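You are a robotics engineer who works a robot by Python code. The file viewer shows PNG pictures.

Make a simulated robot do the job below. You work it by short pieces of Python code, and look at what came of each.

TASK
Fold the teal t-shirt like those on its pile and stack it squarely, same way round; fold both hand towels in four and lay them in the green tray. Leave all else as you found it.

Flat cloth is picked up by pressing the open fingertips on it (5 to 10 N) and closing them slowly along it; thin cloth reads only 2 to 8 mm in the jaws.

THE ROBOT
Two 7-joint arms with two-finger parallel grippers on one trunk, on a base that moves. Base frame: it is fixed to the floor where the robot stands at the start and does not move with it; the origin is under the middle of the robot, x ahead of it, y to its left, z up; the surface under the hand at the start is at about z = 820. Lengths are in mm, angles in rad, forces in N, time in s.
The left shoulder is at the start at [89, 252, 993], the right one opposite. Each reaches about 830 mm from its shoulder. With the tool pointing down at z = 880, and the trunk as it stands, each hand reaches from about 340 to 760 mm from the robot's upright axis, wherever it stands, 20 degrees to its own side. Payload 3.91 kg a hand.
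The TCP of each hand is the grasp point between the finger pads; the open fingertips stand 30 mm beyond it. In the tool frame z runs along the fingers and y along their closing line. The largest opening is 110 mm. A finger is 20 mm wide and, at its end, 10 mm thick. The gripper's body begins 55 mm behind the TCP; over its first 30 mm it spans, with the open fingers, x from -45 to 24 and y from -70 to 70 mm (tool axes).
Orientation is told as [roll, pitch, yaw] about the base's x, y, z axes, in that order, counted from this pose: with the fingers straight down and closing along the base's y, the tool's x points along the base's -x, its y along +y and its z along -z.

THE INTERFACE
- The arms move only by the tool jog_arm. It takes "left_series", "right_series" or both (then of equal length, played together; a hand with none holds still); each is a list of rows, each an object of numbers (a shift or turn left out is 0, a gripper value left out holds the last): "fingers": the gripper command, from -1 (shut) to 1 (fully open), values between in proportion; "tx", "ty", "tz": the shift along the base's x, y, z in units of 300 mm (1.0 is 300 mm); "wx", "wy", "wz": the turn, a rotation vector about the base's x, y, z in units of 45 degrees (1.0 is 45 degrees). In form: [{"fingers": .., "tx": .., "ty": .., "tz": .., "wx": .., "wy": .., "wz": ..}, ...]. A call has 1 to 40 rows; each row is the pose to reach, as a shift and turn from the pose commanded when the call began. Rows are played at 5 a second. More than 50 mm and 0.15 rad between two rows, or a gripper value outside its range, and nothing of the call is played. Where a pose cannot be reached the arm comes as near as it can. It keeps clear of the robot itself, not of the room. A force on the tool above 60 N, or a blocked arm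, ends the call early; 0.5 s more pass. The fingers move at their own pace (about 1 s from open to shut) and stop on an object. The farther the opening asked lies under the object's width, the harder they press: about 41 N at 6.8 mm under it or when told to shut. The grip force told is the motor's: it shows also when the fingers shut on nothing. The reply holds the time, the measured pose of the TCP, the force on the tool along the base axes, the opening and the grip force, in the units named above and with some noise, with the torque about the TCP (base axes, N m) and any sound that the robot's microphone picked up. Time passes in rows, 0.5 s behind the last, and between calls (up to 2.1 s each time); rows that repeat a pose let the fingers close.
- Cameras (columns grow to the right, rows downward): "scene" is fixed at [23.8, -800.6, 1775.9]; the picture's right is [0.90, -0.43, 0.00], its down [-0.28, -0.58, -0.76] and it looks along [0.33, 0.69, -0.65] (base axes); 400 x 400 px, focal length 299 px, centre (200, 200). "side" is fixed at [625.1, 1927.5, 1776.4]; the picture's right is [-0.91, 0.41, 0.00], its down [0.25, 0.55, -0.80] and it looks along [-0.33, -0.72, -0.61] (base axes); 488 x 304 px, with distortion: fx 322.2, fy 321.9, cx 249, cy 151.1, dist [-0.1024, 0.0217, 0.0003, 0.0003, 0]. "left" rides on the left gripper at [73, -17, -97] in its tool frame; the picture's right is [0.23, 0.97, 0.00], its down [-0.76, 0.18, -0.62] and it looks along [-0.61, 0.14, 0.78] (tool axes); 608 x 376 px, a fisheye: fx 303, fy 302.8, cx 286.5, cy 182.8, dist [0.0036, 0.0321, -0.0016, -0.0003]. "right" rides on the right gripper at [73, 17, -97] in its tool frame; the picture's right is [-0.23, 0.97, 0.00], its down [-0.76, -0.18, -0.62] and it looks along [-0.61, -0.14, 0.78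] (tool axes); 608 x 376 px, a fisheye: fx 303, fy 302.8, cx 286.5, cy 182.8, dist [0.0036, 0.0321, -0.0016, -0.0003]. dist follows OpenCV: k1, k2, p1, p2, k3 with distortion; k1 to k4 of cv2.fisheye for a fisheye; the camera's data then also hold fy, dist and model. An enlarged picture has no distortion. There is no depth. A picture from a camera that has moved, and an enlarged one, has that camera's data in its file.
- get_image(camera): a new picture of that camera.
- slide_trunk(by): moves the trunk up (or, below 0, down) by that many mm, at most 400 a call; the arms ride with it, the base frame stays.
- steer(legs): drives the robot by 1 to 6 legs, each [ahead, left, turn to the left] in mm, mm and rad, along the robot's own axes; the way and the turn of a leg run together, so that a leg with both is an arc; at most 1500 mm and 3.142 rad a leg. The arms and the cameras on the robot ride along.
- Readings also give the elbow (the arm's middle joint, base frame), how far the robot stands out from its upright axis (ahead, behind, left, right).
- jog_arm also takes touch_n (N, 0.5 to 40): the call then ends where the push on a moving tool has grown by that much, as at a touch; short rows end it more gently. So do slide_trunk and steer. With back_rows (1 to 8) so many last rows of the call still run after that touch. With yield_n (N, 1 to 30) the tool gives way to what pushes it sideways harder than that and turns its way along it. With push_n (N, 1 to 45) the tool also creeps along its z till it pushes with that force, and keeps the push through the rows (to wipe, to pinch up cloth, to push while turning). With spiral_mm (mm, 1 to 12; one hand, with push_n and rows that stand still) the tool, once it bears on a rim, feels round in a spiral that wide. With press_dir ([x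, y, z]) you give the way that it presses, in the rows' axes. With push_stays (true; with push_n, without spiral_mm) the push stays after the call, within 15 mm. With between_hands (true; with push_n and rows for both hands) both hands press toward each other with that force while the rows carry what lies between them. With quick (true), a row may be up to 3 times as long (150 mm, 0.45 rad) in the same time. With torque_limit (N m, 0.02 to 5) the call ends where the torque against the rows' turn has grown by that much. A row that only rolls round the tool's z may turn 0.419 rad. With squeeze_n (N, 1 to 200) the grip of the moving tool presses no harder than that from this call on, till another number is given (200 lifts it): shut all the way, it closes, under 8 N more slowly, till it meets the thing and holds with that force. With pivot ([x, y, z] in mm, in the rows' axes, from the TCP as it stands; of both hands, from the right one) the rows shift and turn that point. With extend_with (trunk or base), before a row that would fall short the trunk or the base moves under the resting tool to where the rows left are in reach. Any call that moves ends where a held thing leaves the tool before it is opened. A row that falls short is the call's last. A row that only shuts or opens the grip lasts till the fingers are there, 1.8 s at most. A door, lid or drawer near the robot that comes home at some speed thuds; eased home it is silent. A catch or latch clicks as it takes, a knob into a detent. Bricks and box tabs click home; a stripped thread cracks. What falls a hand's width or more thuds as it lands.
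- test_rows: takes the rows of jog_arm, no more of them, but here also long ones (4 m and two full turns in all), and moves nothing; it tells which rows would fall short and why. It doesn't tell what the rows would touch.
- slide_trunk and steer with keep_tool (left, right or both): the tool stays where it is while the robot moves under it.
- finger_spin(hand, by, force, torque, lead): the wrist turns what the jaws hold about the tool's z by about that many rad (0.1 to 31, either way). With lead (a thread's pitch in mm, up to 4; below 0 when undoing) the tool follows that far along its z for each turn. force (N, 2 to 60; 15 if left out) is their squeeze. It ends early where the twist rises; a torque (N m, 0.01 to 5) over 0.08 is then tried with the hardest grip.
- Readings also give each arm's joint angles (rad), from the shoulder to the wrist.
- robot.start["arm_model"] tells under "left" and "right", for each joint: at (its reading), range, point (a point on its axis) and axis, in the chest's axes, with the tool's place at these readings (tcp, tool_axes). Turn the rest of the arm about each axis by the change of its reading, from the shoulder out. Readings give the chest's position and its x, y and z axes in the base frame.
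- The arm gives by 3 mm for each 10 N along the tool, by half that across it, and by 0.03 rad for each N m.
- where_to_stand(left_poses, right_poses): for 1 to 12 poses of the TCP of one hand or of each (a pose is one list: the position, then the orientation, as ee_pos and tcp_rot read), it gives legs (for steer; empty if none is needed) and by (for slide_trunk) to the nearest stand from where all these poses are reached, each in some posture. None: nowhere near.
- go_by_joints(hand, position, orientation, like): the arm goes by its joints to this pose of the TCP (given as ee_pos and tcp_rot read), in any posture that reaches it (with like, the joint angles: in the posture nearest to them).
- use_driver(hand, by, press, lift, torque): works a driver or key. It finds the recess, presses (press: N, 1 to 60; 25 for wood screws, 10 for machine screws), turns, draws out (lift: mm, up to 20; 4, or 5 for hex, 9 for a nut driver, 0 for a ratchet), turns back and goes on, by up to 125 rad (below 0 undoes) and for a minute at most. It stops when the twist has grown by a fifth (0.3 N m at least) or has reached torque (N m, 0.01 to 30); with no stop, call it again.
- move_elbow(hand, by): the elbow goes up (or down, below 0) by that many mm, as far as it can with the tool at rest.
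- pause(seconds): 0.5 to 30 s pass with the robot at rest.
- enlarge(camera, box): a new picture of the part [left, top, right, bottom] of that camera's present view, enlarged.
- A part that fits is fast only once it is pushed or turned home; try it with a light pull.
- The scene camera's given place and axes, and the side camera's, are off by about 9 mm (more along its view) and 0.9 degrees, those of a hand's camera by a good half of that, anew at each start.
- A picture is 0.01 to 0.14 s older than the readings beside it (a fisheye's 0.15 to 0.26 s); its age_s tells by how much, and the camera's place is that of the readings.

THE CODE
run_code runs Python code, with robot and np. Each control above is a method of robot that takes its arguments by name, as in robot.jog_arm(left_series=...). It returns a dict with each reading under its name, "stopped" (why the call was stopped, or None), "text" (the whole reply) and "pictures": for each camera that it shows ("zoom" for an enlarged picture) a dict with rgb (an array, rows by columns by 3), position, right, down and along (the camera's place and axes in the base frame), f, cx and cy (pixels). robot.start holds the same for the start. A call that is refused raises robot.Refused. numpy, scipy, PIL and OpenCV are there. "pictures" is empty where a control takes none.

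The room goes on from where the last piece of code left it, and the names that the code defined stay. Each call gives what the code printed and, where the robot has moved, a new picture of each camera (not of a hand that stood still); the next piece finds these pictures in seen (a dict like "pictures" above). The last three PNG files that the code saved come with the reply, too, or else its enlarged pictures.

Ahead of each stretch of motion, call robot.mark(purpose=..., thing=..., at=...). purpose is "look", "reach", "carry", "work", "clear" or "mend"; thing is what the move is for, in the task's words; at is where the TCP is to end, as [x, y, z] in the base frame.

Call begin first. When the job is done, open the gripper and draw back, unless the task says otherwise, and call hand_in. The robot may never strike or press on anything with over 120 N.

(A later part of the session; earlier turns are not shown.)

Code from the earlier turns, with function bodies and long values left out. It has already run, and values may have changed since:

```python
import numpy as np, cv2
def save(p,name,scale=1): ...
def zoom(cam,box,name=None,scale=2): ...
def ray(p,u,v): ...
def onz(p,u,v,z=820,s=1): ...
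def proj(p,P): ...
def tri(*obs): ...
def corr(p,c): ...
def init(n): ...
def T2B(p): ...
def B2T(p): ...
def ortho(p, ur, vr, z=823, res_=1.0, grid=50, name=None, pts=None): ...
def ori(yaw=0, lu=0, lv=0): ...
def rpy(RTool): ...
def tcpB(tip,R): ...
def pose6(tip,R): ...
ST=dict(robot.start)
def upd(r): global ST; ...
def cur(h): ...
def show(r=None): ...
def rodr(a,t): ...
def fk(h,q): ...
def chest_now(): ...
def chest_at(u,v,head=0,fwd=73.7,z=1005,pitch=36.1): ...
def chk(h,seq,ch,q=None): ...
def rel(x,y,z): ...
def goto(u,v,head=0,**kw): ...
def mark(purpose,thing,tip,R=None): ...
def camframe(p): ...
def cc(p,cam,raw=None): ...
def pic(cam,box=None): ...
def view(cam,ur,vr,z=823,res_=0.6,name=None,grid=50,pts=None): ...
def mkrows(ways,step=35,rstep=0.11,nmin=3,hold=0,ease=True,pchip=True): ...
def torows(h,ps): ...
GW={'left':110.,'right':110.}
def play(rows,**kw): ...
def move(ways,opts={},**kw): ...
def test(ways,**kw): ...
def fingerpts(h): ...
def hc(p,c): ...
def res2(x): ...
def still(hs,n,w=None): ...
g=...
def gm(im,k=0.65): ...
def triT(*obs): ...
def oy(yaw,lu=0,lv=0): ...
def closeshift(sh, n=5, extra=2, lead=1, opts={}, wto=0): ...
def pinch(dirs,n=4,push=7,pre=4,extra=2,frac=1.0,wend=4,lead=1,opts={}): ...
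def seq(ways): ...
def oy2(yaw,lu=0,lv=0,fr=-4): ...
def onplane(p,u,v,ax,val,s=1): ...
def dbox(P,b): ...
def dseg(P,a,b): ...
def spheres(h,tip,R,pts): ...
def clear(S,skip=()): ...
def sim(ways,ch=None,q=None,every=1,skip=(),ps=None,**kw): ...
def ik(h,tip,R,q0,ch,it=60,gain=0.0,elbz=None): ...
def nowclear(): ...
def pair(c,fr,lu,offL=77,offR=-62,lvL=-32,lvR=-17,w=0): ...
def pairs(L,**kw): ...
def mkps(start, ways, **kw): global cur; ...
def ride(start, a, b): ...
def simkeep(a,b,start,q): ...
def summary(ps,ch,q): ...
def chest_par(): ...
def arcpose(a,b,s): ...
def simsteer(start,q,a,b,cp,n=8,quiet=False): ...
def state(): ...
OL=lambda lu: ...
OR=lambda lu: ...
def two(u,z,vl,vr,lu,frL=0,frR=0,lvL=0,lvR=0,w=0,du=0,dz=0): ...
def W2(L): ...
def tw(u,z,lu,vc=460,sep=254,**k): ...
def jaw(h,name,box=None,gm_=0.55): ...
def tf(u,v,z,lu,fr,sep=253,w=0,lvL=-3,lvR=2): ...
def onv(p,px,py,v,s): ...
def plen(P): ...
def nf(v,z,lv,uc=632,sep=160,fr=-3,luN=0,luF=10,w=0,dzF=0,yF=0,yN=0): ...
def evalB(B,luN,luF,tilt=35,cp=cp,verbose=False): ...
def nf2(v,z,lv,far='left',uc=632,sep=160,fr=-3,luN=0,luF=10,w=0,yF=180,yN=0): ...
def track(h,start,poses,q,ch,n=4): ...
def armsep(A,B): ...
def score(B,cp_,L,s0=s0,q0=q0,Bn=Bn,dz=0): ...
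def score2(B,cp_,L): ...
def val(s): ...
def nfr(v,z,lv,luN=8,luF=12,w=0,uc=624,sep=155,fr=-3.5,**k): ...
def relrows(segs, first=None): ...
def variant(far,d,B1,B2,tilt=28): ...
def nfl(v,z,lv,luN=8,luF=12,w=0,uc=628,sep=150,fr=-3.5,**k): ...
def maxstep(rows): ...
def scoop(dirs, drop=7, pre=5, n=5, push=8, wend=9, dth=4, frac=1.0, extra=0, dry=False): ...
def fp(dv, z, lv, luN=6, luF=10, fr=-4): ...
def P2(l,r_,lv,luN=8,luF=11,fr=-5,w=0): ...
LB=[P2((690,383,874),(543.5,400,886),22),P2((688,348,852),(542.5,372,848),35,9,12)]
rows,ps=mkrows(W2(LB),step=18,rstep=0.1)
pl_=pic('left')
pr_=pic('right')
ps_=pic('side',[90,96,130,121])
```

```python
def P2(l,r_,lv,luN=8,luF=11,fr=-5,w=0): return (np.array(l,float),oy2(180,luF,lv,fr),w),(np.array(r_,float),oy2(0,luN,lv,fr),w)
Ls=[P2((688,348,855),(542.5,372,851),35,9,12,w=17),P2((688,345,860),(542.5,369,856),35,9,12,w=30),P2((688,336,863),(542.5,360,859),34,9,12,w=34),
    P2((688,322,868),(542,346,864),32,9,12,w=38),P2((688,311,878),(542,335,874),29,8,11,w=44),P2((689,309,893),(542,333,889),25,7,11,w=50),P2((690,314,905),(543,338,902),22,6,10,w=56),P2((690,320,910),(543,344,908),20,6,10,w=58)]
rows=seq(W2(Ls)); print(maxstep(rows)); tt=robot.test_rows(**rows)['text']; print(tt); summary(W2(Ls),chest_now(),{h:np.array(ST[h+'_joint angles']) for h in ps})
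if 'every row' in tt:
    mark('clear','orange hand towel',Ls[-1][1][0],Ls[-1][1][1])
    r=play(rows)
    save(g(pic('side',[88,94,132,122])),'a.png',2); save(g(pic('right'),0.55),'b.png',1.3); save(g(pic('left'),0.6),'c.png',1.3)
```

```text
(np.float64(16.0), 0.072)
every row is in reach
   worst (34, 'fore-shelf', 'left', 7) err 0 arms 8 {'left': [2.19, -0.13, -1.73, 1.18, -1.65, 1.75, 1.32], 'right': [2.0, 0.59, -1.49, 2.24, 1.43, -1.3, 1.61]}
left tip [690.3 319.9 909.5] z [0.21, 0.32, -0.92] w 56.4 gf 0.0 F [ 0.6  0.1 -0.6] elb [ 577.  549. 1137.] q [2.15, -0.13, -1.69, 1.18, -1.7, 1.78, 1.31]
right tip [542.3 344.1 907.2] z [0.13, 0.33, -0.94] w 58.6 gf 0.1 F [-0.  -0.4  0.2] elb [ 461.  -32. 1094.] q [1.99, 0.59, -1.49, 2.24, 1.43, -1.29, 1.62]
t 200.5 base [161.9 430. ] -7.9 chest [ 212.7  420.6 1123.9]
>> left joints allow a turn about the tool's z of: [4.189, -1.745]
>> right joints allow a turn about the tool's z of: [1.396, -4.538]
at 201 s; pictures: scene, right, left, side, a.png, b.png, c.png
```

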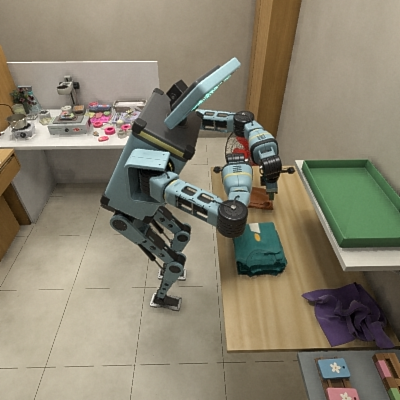

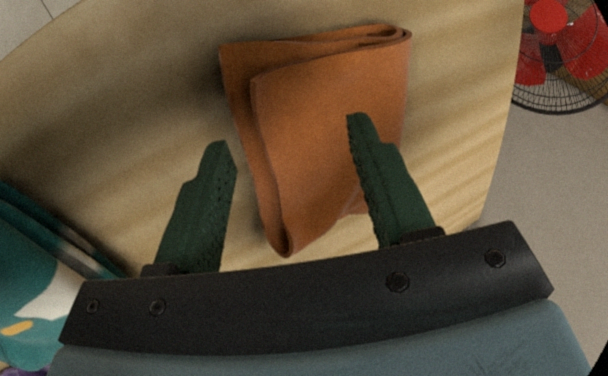

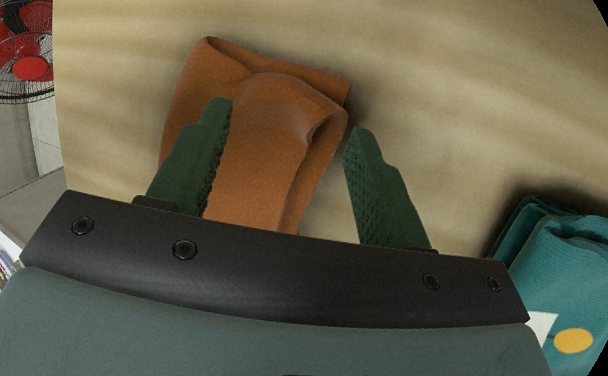

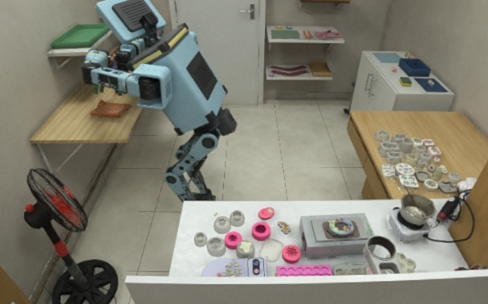

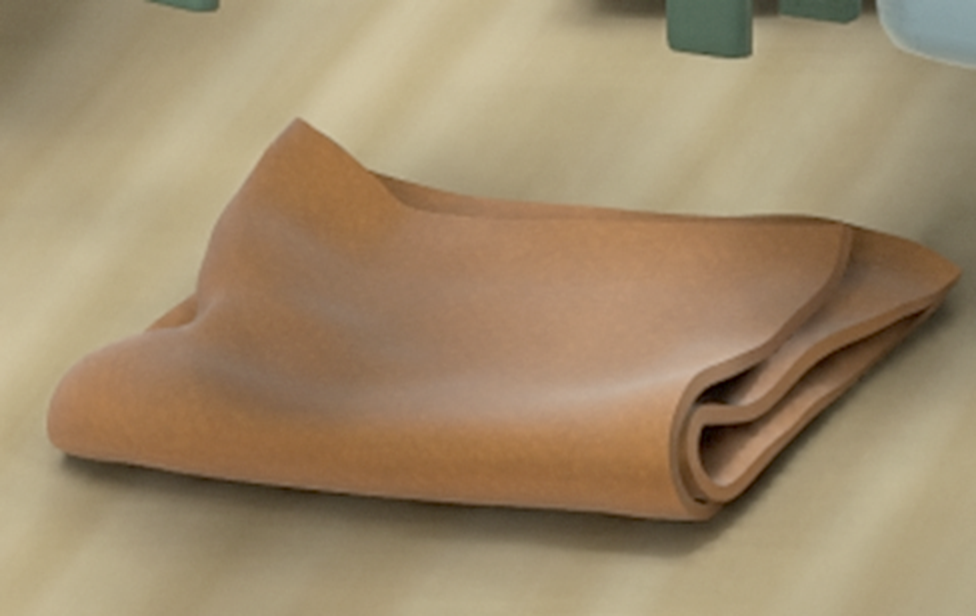

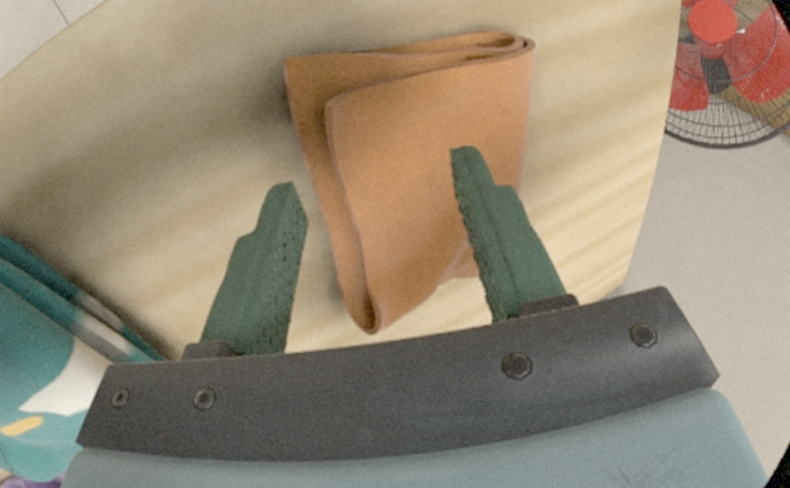

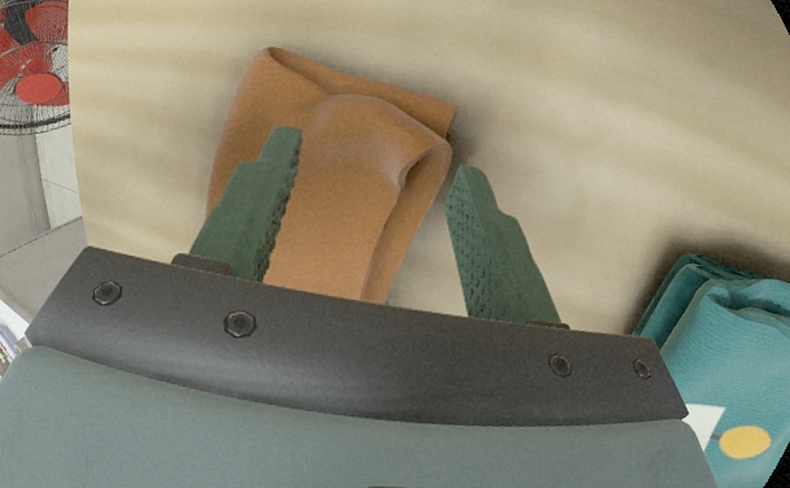

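```python
pl_=pic('left'); pr_=pic('right'); ps_=pic('side',[88,94,132,122])
print('far top corner',triT((pl_,450,143,1.3),(pr_,372,333,1.3),(ps_,298,119,2)))
print('top layer near corner',triT((pr_,327,100,1.3),(ps_,850,224,2)))
print('2nd layer near corner',triT((pr_,286,58,1.3),(ps_,962,271,2)))
print('far kink',triT((pl_,270,47,1.3),(ps_,48,415,2)))
a=view('left',(490,760),(260,500),z=832,res_=0.35,name='a.png',grid=20)
b=view('right',(490,760),(260,500),z=832,res_=0.35,name='b.png',grid=20)
save(g(pic('scene',[235,175,290,220])),'c.png',2)
```

```text
far top corner (array([696.3, 303. , 859.2]), [4.6, 5.7, 1.9])
top layer near corner (array([525.5, 347.8, 851.2]), [0.8, 0.8])
2nd layer near corner (array([501.9, 339.7, 831.8]), [0.5, 0.5])
far kink (array([730.1, 418.3, 831.8]), [0.0, 0.0])
at 201 s; pictures: a.png, b.png, c.png
```

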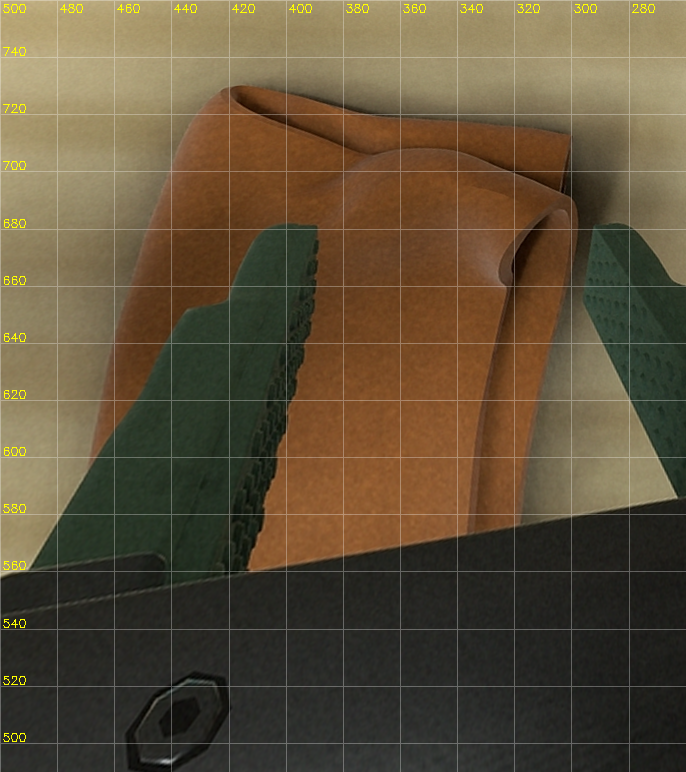

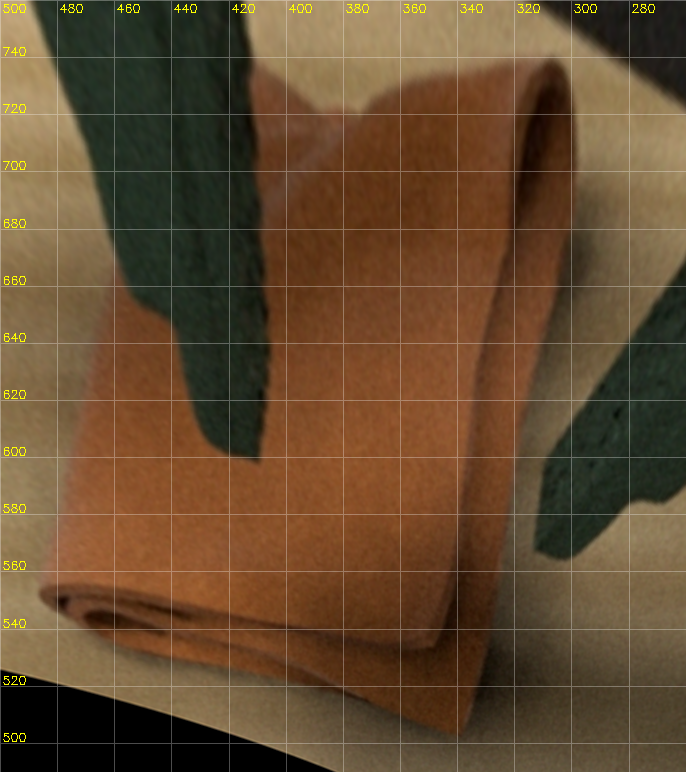

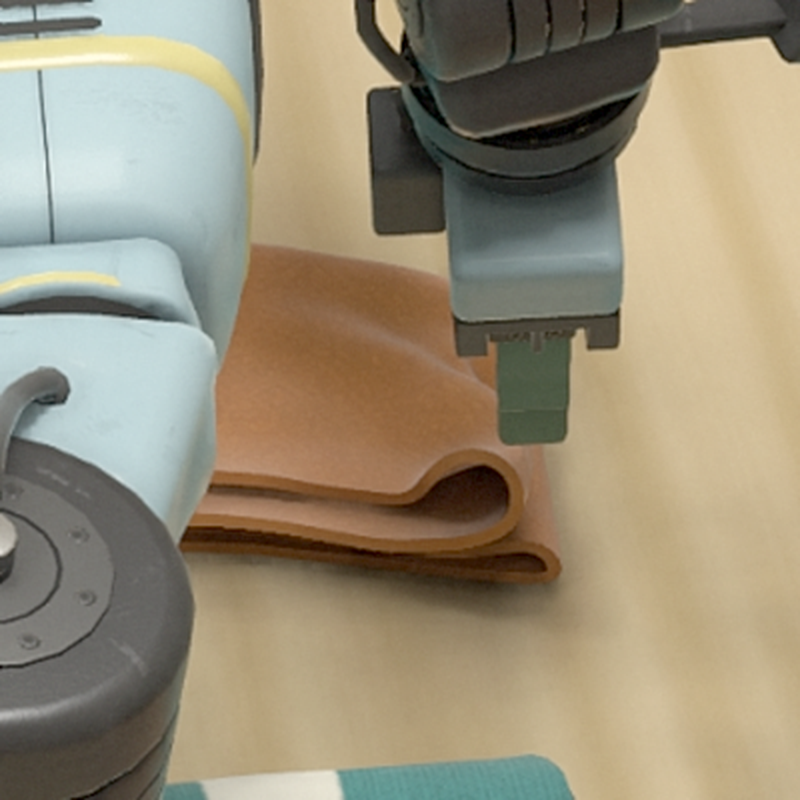

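```python
G=P2((689,323,846),(550,353,843),10,6,7,fr=-10,w=60)
rows,ps=mkrows(W2([G]),step=22)
tt=robot.test_rows(**rows)['text']; print(tt); summary(ps,chest_now(),{h:np.array(ST[h+'_joint angles']) for h in ps})
G2=P2((692,340,828),(553,370,826),22,6,7,fr=-10,w=10)
print(robot.test_rows(**seq(W2([G,G2])))['text'])
```

```text
every row is in reach
   worst (35, 'fore-shelf', 'left', 0) err 0 arms 12 {'left': [2.03, -0.0, -1.69, 1.3, -1.74, 1.58, 1.28], 'right': [1.95, 0.43, -1.63, 2.13, 1.28, -1.38, 1.76]}
every row is in reach
at 201 s; pictures: scene, side
```

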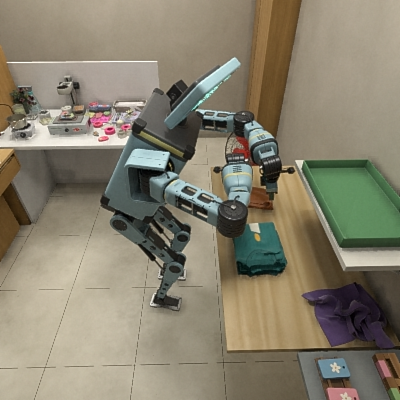

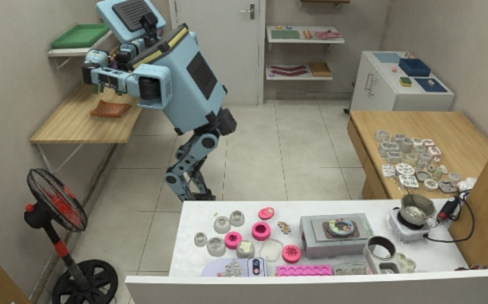

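```python
mark('reach','orange hand towel',(553,370,826),G2[1][1])
r=play(rows)
save(g(pic('scene',[235,175,290,220])),'a.png',2); save(g(pic('right',[160,20,420,240]),0.55),'b.png',1.3); save(g(pic('left',[160,20,420,240]),0.6),'c.png',1.3)
```

```text
left tip [689.1 322.5 845.3] z [0.15, 0.14, -0.98] w 59.2 gf 0.0 F [0.2 0.2 0.1] elb [ 590.  591. 1097.] q [2.03, -0.0, -1.68, 1.3, -1.75, 1.58, 1.28]
right tip [550.9 352.5 843.2] z [0.13, 0.16, -0.98] w 58.6 gf 0.1 F [ 0.  -0.5 -0.1] elb [ 486.   12. 1071.] q [1.94, 0.44, -1.62, 2.13, 1.28, -1.38, 1.75]
t 201.9 base [161.9 430. ] -7.9 chest [ 212.7  420.6 1123.9]
>> left joints allow a turn about the tool's z of: [4.189, -1.745]
>> right joints allow a turn about the tool's z of: [1.571, -4.712]
at 202 s; pictures: scene, right, left, side, a.png, b.png, c.png
```

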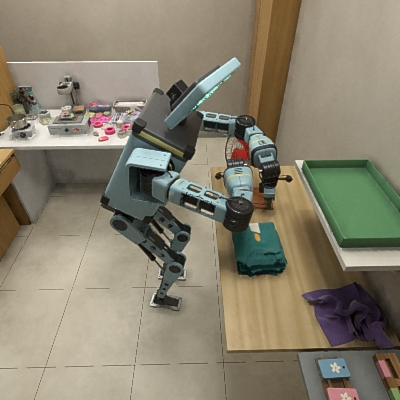

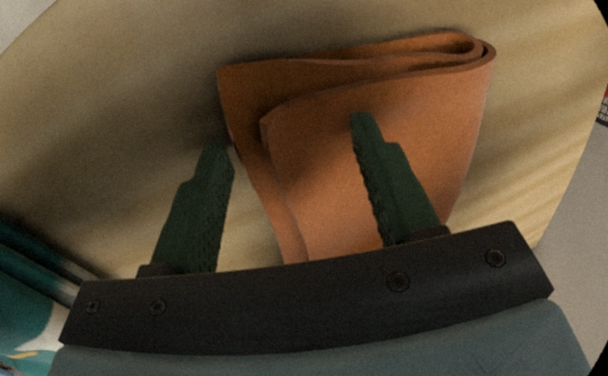

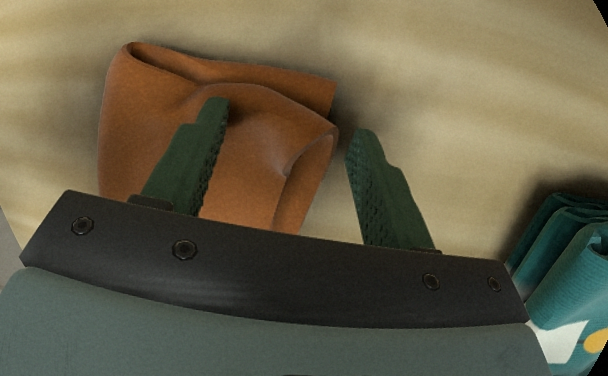

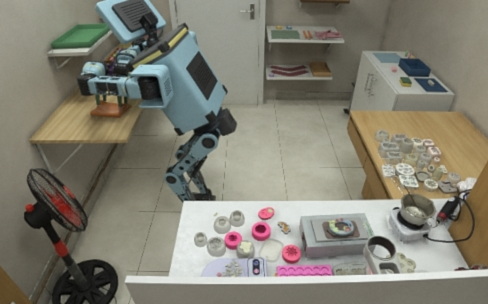

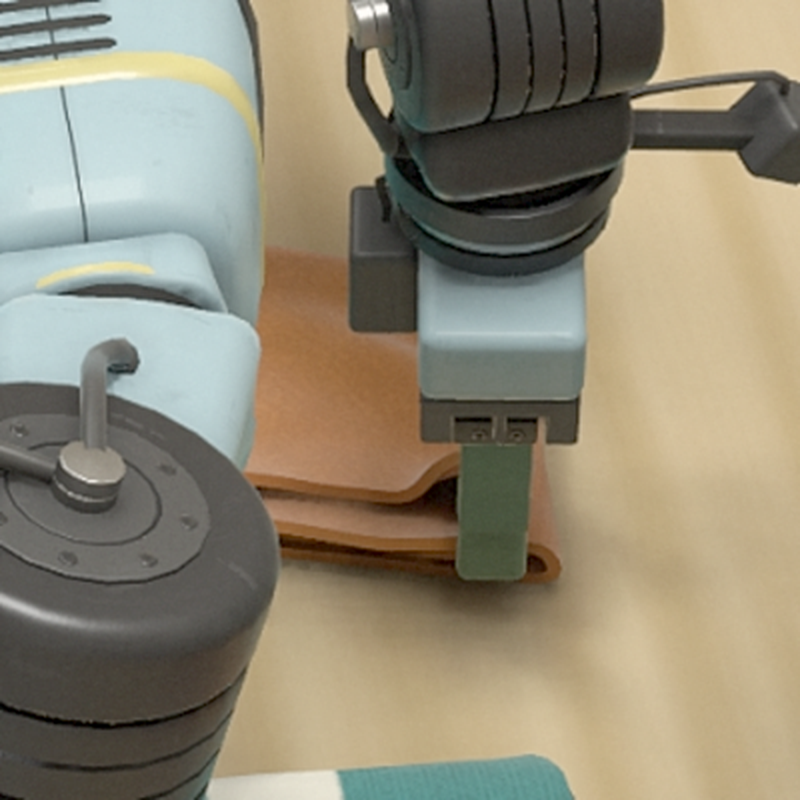

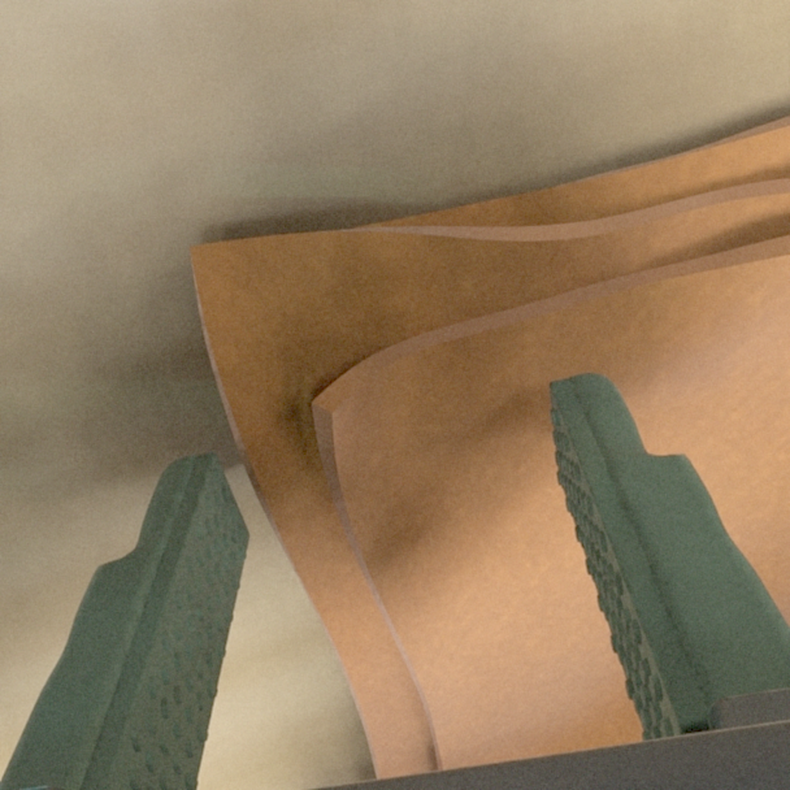

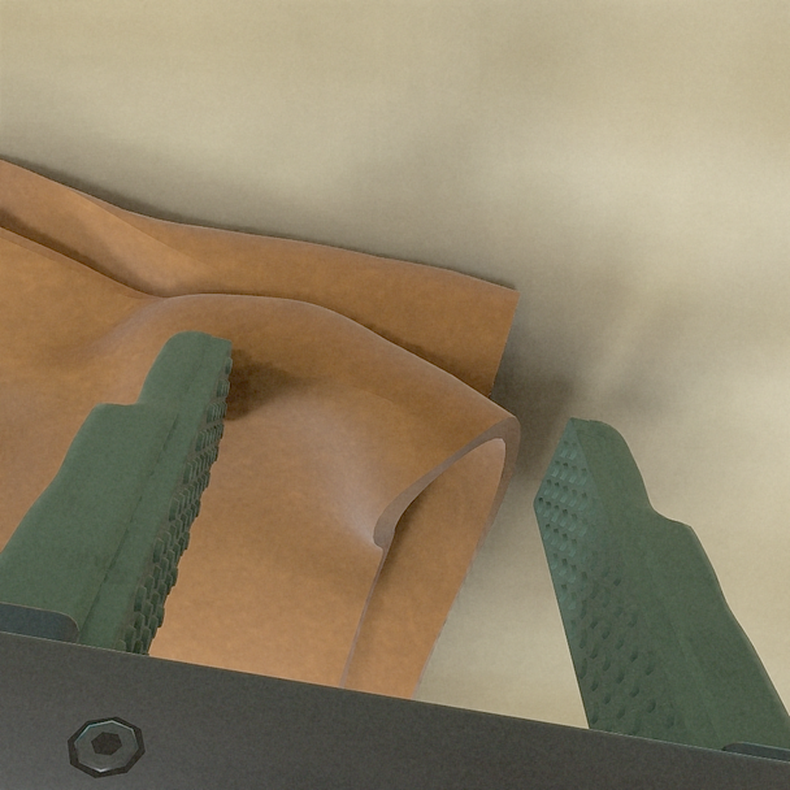

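```python
dv=np.array([np.sin(np.radians(10)),np.cos(np.radians(10)),0])
def scoop(dirs,drop=7,pre=5,n=5,push=8,wend=9,dth=4,frac=1.0,extra=0,dry=False,nd=2,pw=1.0):
    W={}
    for h,d in dirs.items():
        t,R,_=cur(h); w0=GW[h]; d=np.array(d,float); d/=np.linalg.norm(d)
        y=R[:,1]*np.sign(R[:,1]@d); ax=np.cross(np.array([0,0,-1.]),d); ax/=np.linalg.norm(ax)
        L=[(t-[0,0,drop*min(1,(i+1)/nd)],R,w0) for i in range(pre-1)]
        t1=t-[0,0,drop]; pin=t1+y*w0/2
        for i in range(1,n+2+extra):
            s=min(1,i/n); wm=w0-(w0-wend)*s*frac; Rr=rodr(ax,np.radians(dth*s**pw))
            w=w0*(1-np.clip((i-1)/n,0,1))
            L.append((pin-Rr@y*wm/2,Rr@R,w))
        W[h]=L
    if dry: return W
    return play(seq(W),push_n=push,press_dir=[0,0,-1])
r=scoop({'left':dv,'right':dv},drop=14,pre=6,n=7,wend=12,dth=11,nd=3,pw=1.4,push=9)
save(g(pic('side',[88,94,132,122])),'a.png',2); save(g(pic('right',[180,20,400,240]),0.55),'b.png',1.3); save(g(pic('left',[180,20,400,240]),0.6),'c.png',1.3)
```

```text
left tip [691.9 344.6 830.7] z [0.18, 0.32, -0.93] w 11.2 gf 41.1 F [-1.9 -2.1 10.9] elb [ 584.  569. 1094.] q [2.03, -0.07, -1.77, 1.23, -1.77, 1.68, 1.26]
right tip [554.6 375.4 828.8] z [0.17, 0.33, -0.93] w 11.2 gf 41.2 F [ 0.7 -3.4  9.3] elb [ 472.   -2. 1041.] q [1.83, 0.49, -1.6, 2.14, 1.16, -1.22, 1.74]
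t 205.4 base [161.9 430. ] -7.9 chest [ 211.2  420.7 1124.1]
>> left joints allow a turn about the tool's z of: [4.189, -1.745]
>> right joints allow a turn about the tool's z of: [1.745, -5.585]
at 205 s; pictures: scene, right, left, side, a.png, b.png, c.png
```

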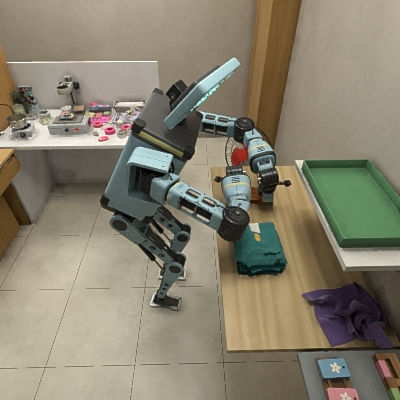

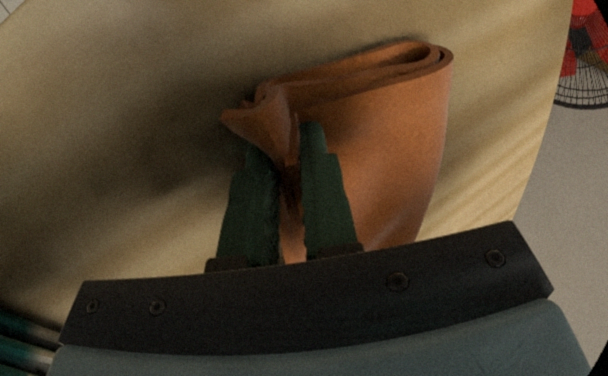

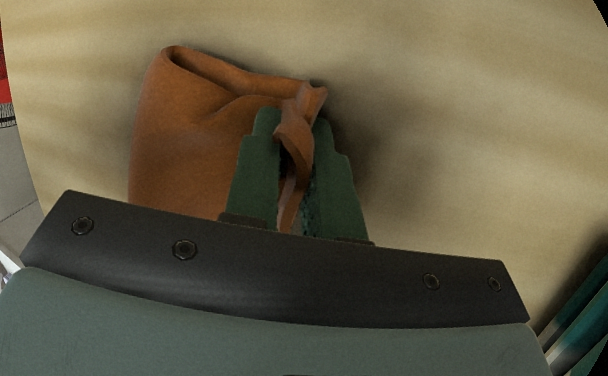

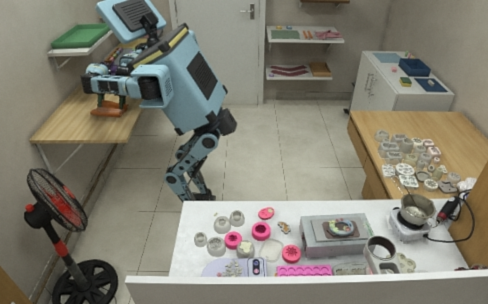

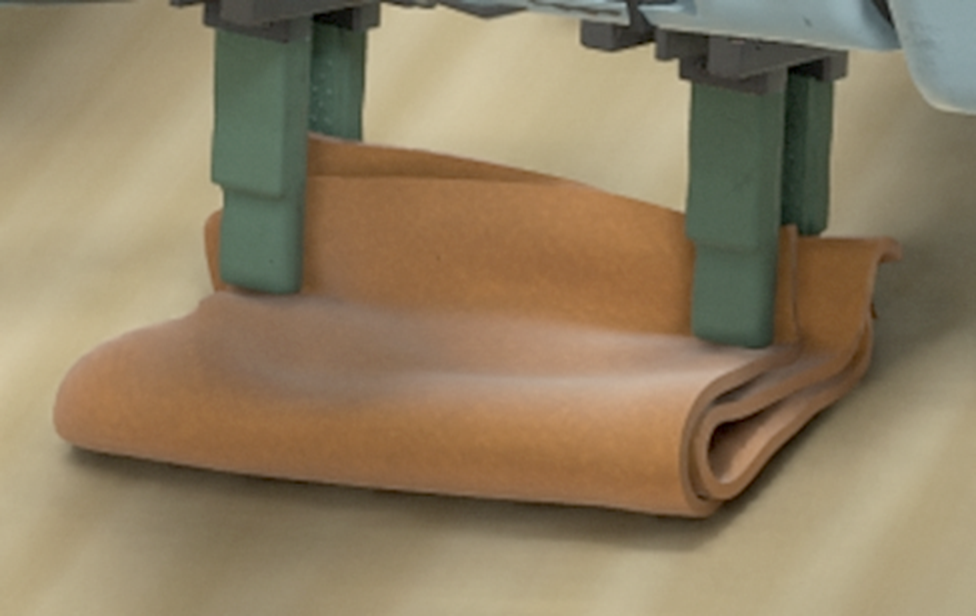

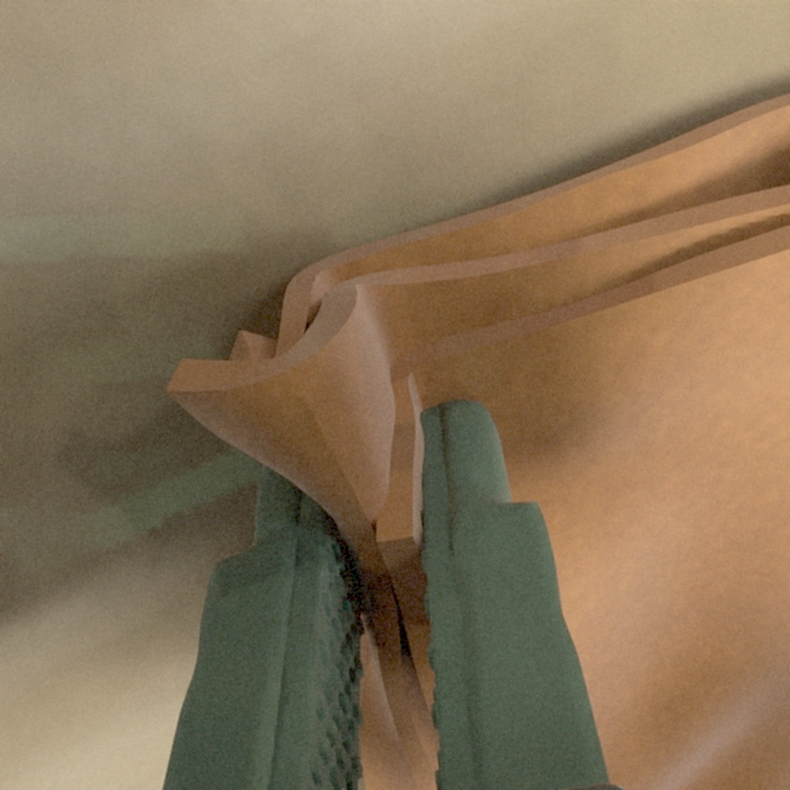

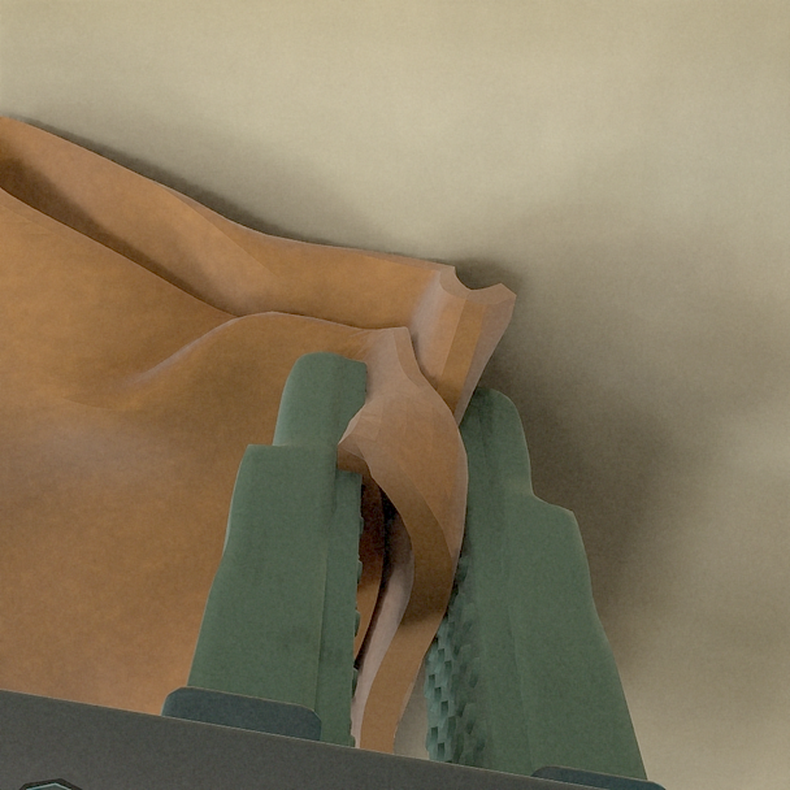

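```python
LB=[P2((695,362,870),(557.5,392,868),14,8,9,fr=-10),P2((712,388,950),(574,416,948),3,12,13,fr=-10)]
rows,ps=mkrows(W2(LB),step=24)
tt=robot.test_rows(**rows)['text']; print(tt); summary(ps,chest_now(),{h:np.array(ST[h+'_joint angles']) for h in ps})
if 'every row' in tt:
    mark('carry','orange hand towel',LB[-1][1][0],LB[-1][1][1])
    r=play(rows)
    save(g(pic('side',[80,85,132,122])),'a.png',2); save(g(pic('right',[180,20,400,240]),0.55),'b.png',1.3); save(g(pic('scene',[225,160,295,220])),'c.png',2)
```

```text
every row is in reach
   worst (60, 'fore-shelf', 'left', 1) err 0 arms 13 {'left': [2.17, 0.29, -1.56, 1.6, -1.7, 1.59, 1.27], 'right': [2.15, 0.14, -1.49, 1.92, 1.46, -1.63, 1.81]}
left tip [712.9 390.4 944.8] z [0.22, 0.02, -0.97] w 11.2 gf 40.3 F [-1.1  0.5 -0.2] elb [ 598.  687. 1146.] q [2.17, 0.29, -1.56, 1.59, -1.71, 1.6, 1.26]
right tip [574.4 417.  944.6] z [0.21, 0.02, -0.98] w 10.8 gf 41.0 F [ 1.3 -0.7 -0.6] elb [ 522.  104. 1138.] q [2.13, 0.14, -1.49, 1.93, 1.44, -1.62, 1.82]
t 207.4 base [161.9 430. ] -7.9 chest [ 212.9  420.9 1124. ]
>> left joints allow a turn about the tool's z of: [4.189, -1.745]
>> right joints allow a turn about the tool's z of: [1.222, -3.665]
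at 209 s; pictures: scene, right, left, side, a.png, b.png, c.png
```

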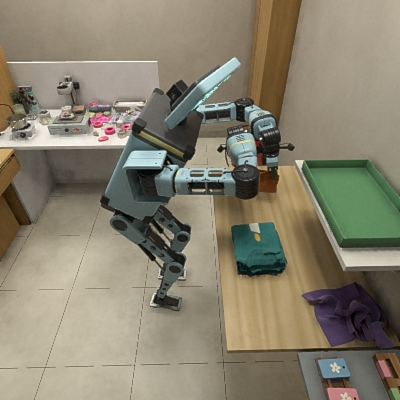

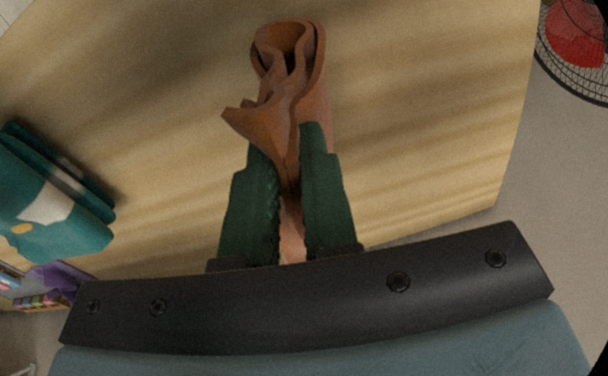

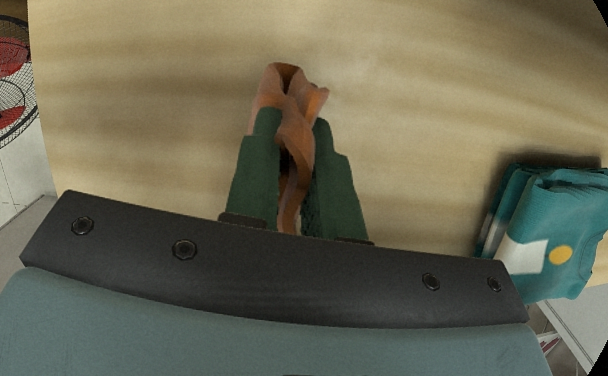

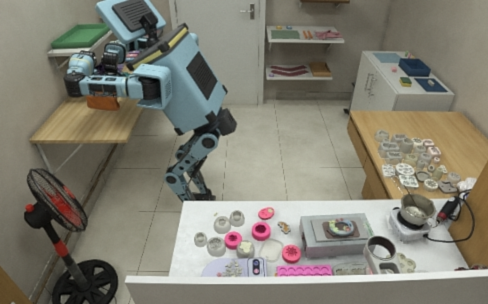

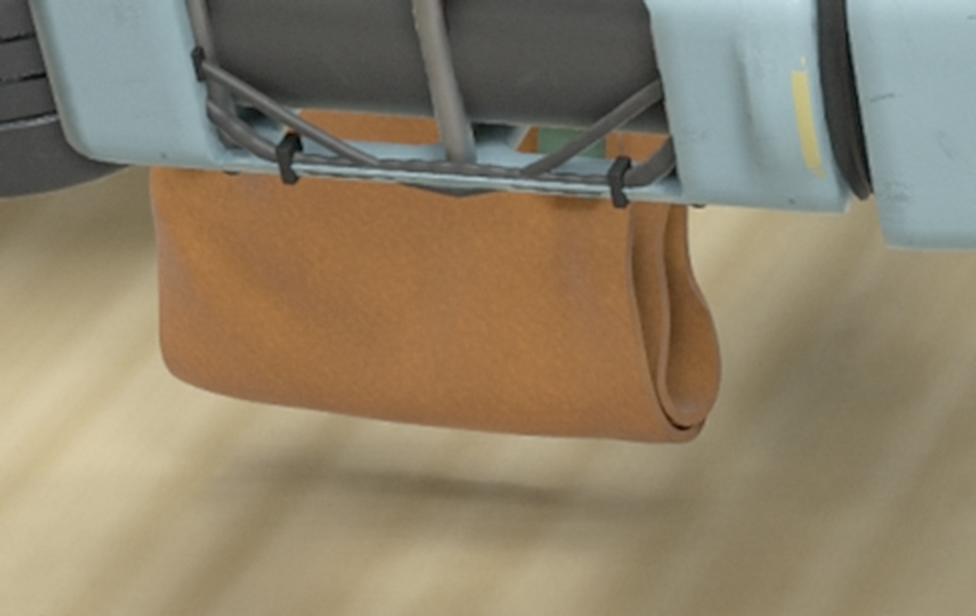

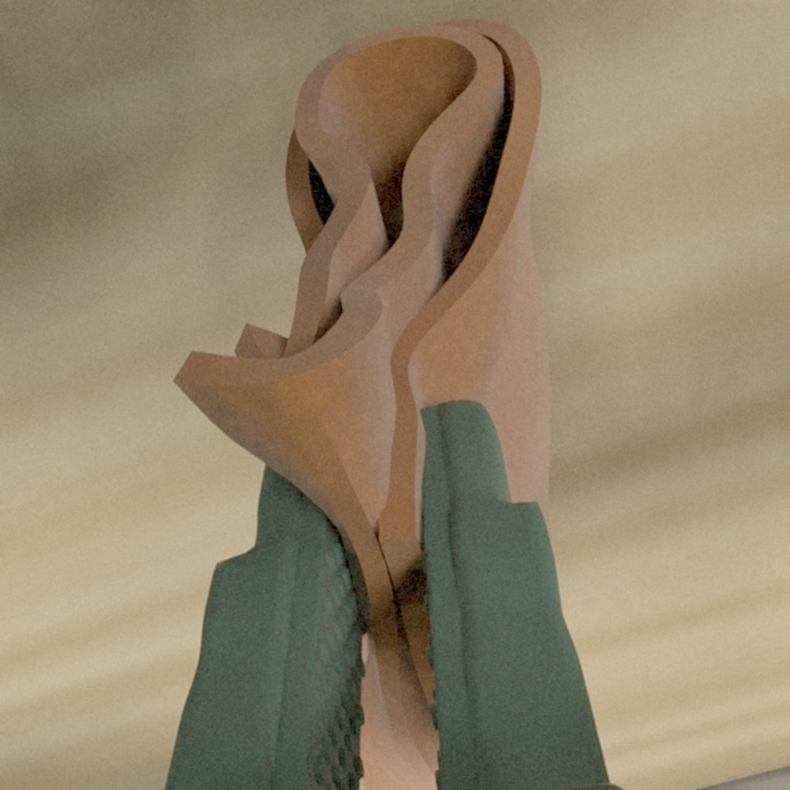

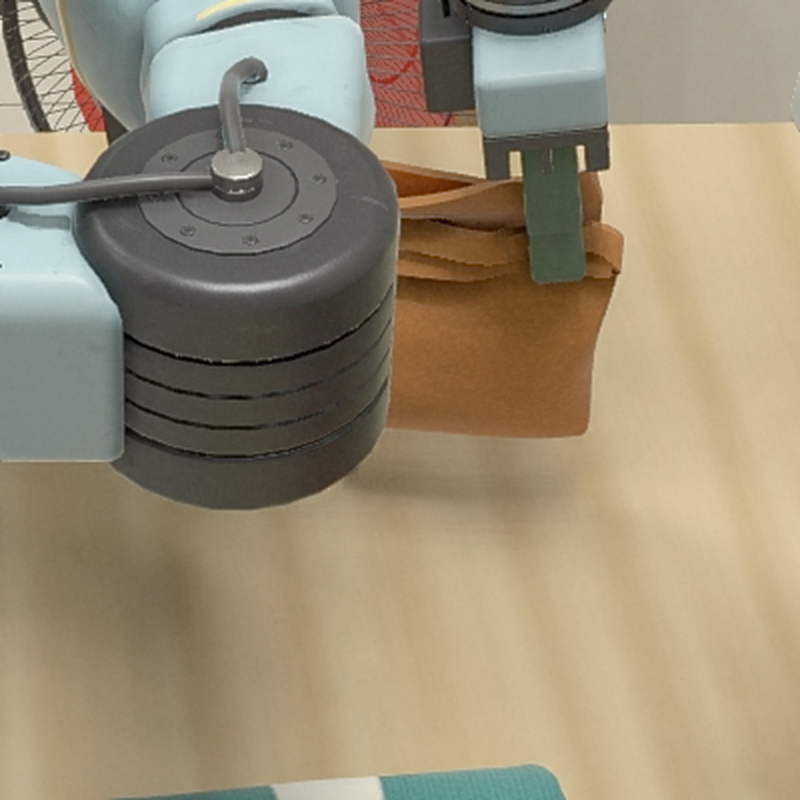

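```python
ps_=pic('side',[80,85,132,122]); print('spine near',onv(ps_,690,440,420,2),'far',onv(ps_,175,378,395,2))
print([l for l in r['text'].split('\n') if 'trunk' in l])
t,R,_=cur('right'); mark('carry','orange hand towel',t+[0,0,130],R)
r=upd(robot.slide_trunk(by=130)); show(r); print(r['stopped']); print([l for l in r['text'].split('\n') if 'trunk' in l or 'stands' in l]); print(chest_par()); nowclear()
```

```text
spine near [559.  420.  842.7] far [749.3 395.  854.5]
['trunk travel left (down, up): [-377.0, 138.0]']
left tip [ 714.2  390.7 1072.2] z [0.22, 0.01, -0.97] w 10.8 gf 39.9 F [-1.7  0.7  0. ] elb [ 541.  671. 1267.] q [1.76, 0.22, -1.52, 1.33, -1.77, 1.58, 1.07]
right tip [ 575.7  417.4 1072.4] z [0.21, 0.02, -0.98] w 10.8 gf 40.4 F [ 2.4 -0.7 -0.9] elb [ 462.  122. 1209.] q [1.57, 0.11, -1.3, 1.74, 1.24, -1.79, 1.58]
t 211.8 base [162. 430.] -7.9 chest [ 153.5  429.4 1257. ]
None
['trunk travel left (down, up): [-507.0, 8.0]', 'stands out: [620.0, 280.0, 360.0, 320.0]']
((np.float64(162.00423997412258), np.float64(430.0240995925774), np.float64(-8.145006570782071)), {'fwd': np.float64(-8.36434201006239), 'z': np.float64(1257.0), 'pitch': np.float64(8.931338536339661)})
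left clearance 91 body-shelf
right clearance 185 body-shelf
at 212 s; pictures: scene, right, left, side, 611_zoom.png
```

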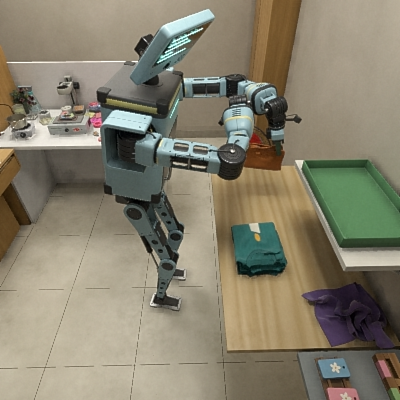

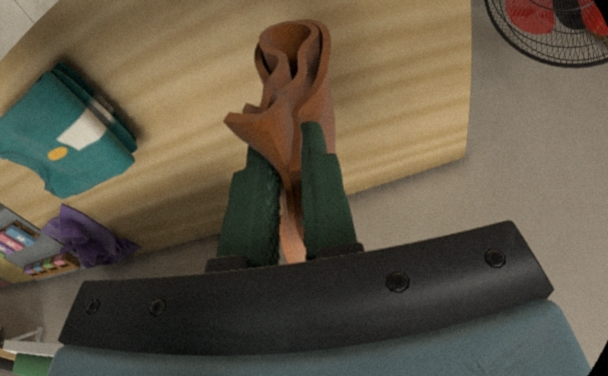

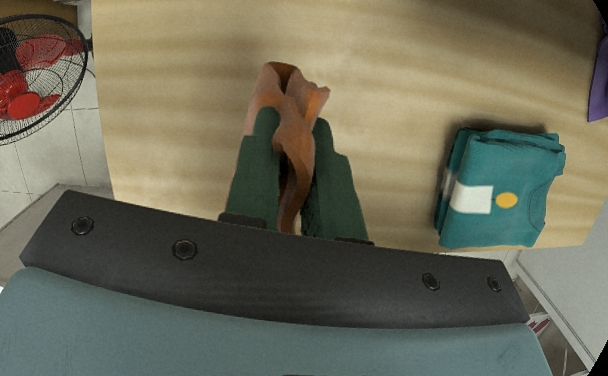

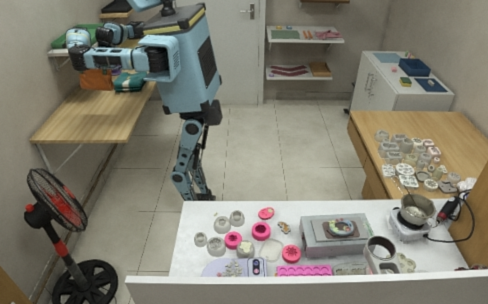

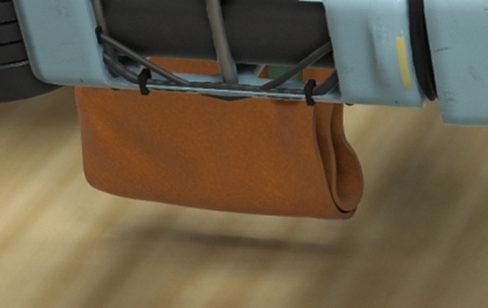

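```python
pc_=pic('scene',[290,145,400,265]); save(g(pc_,0.8),'a.png',2.2)
ps_=pic('side',[45,15,115,62]); save(g(ps_,0.8),'b.png',2)
c=view('scene',(700,1000),(-240,230),z=1178,res_=0.5,name='c.png',grid=20)
```

```text
at 213 s; pictures: a.png, b.png, c.png
```

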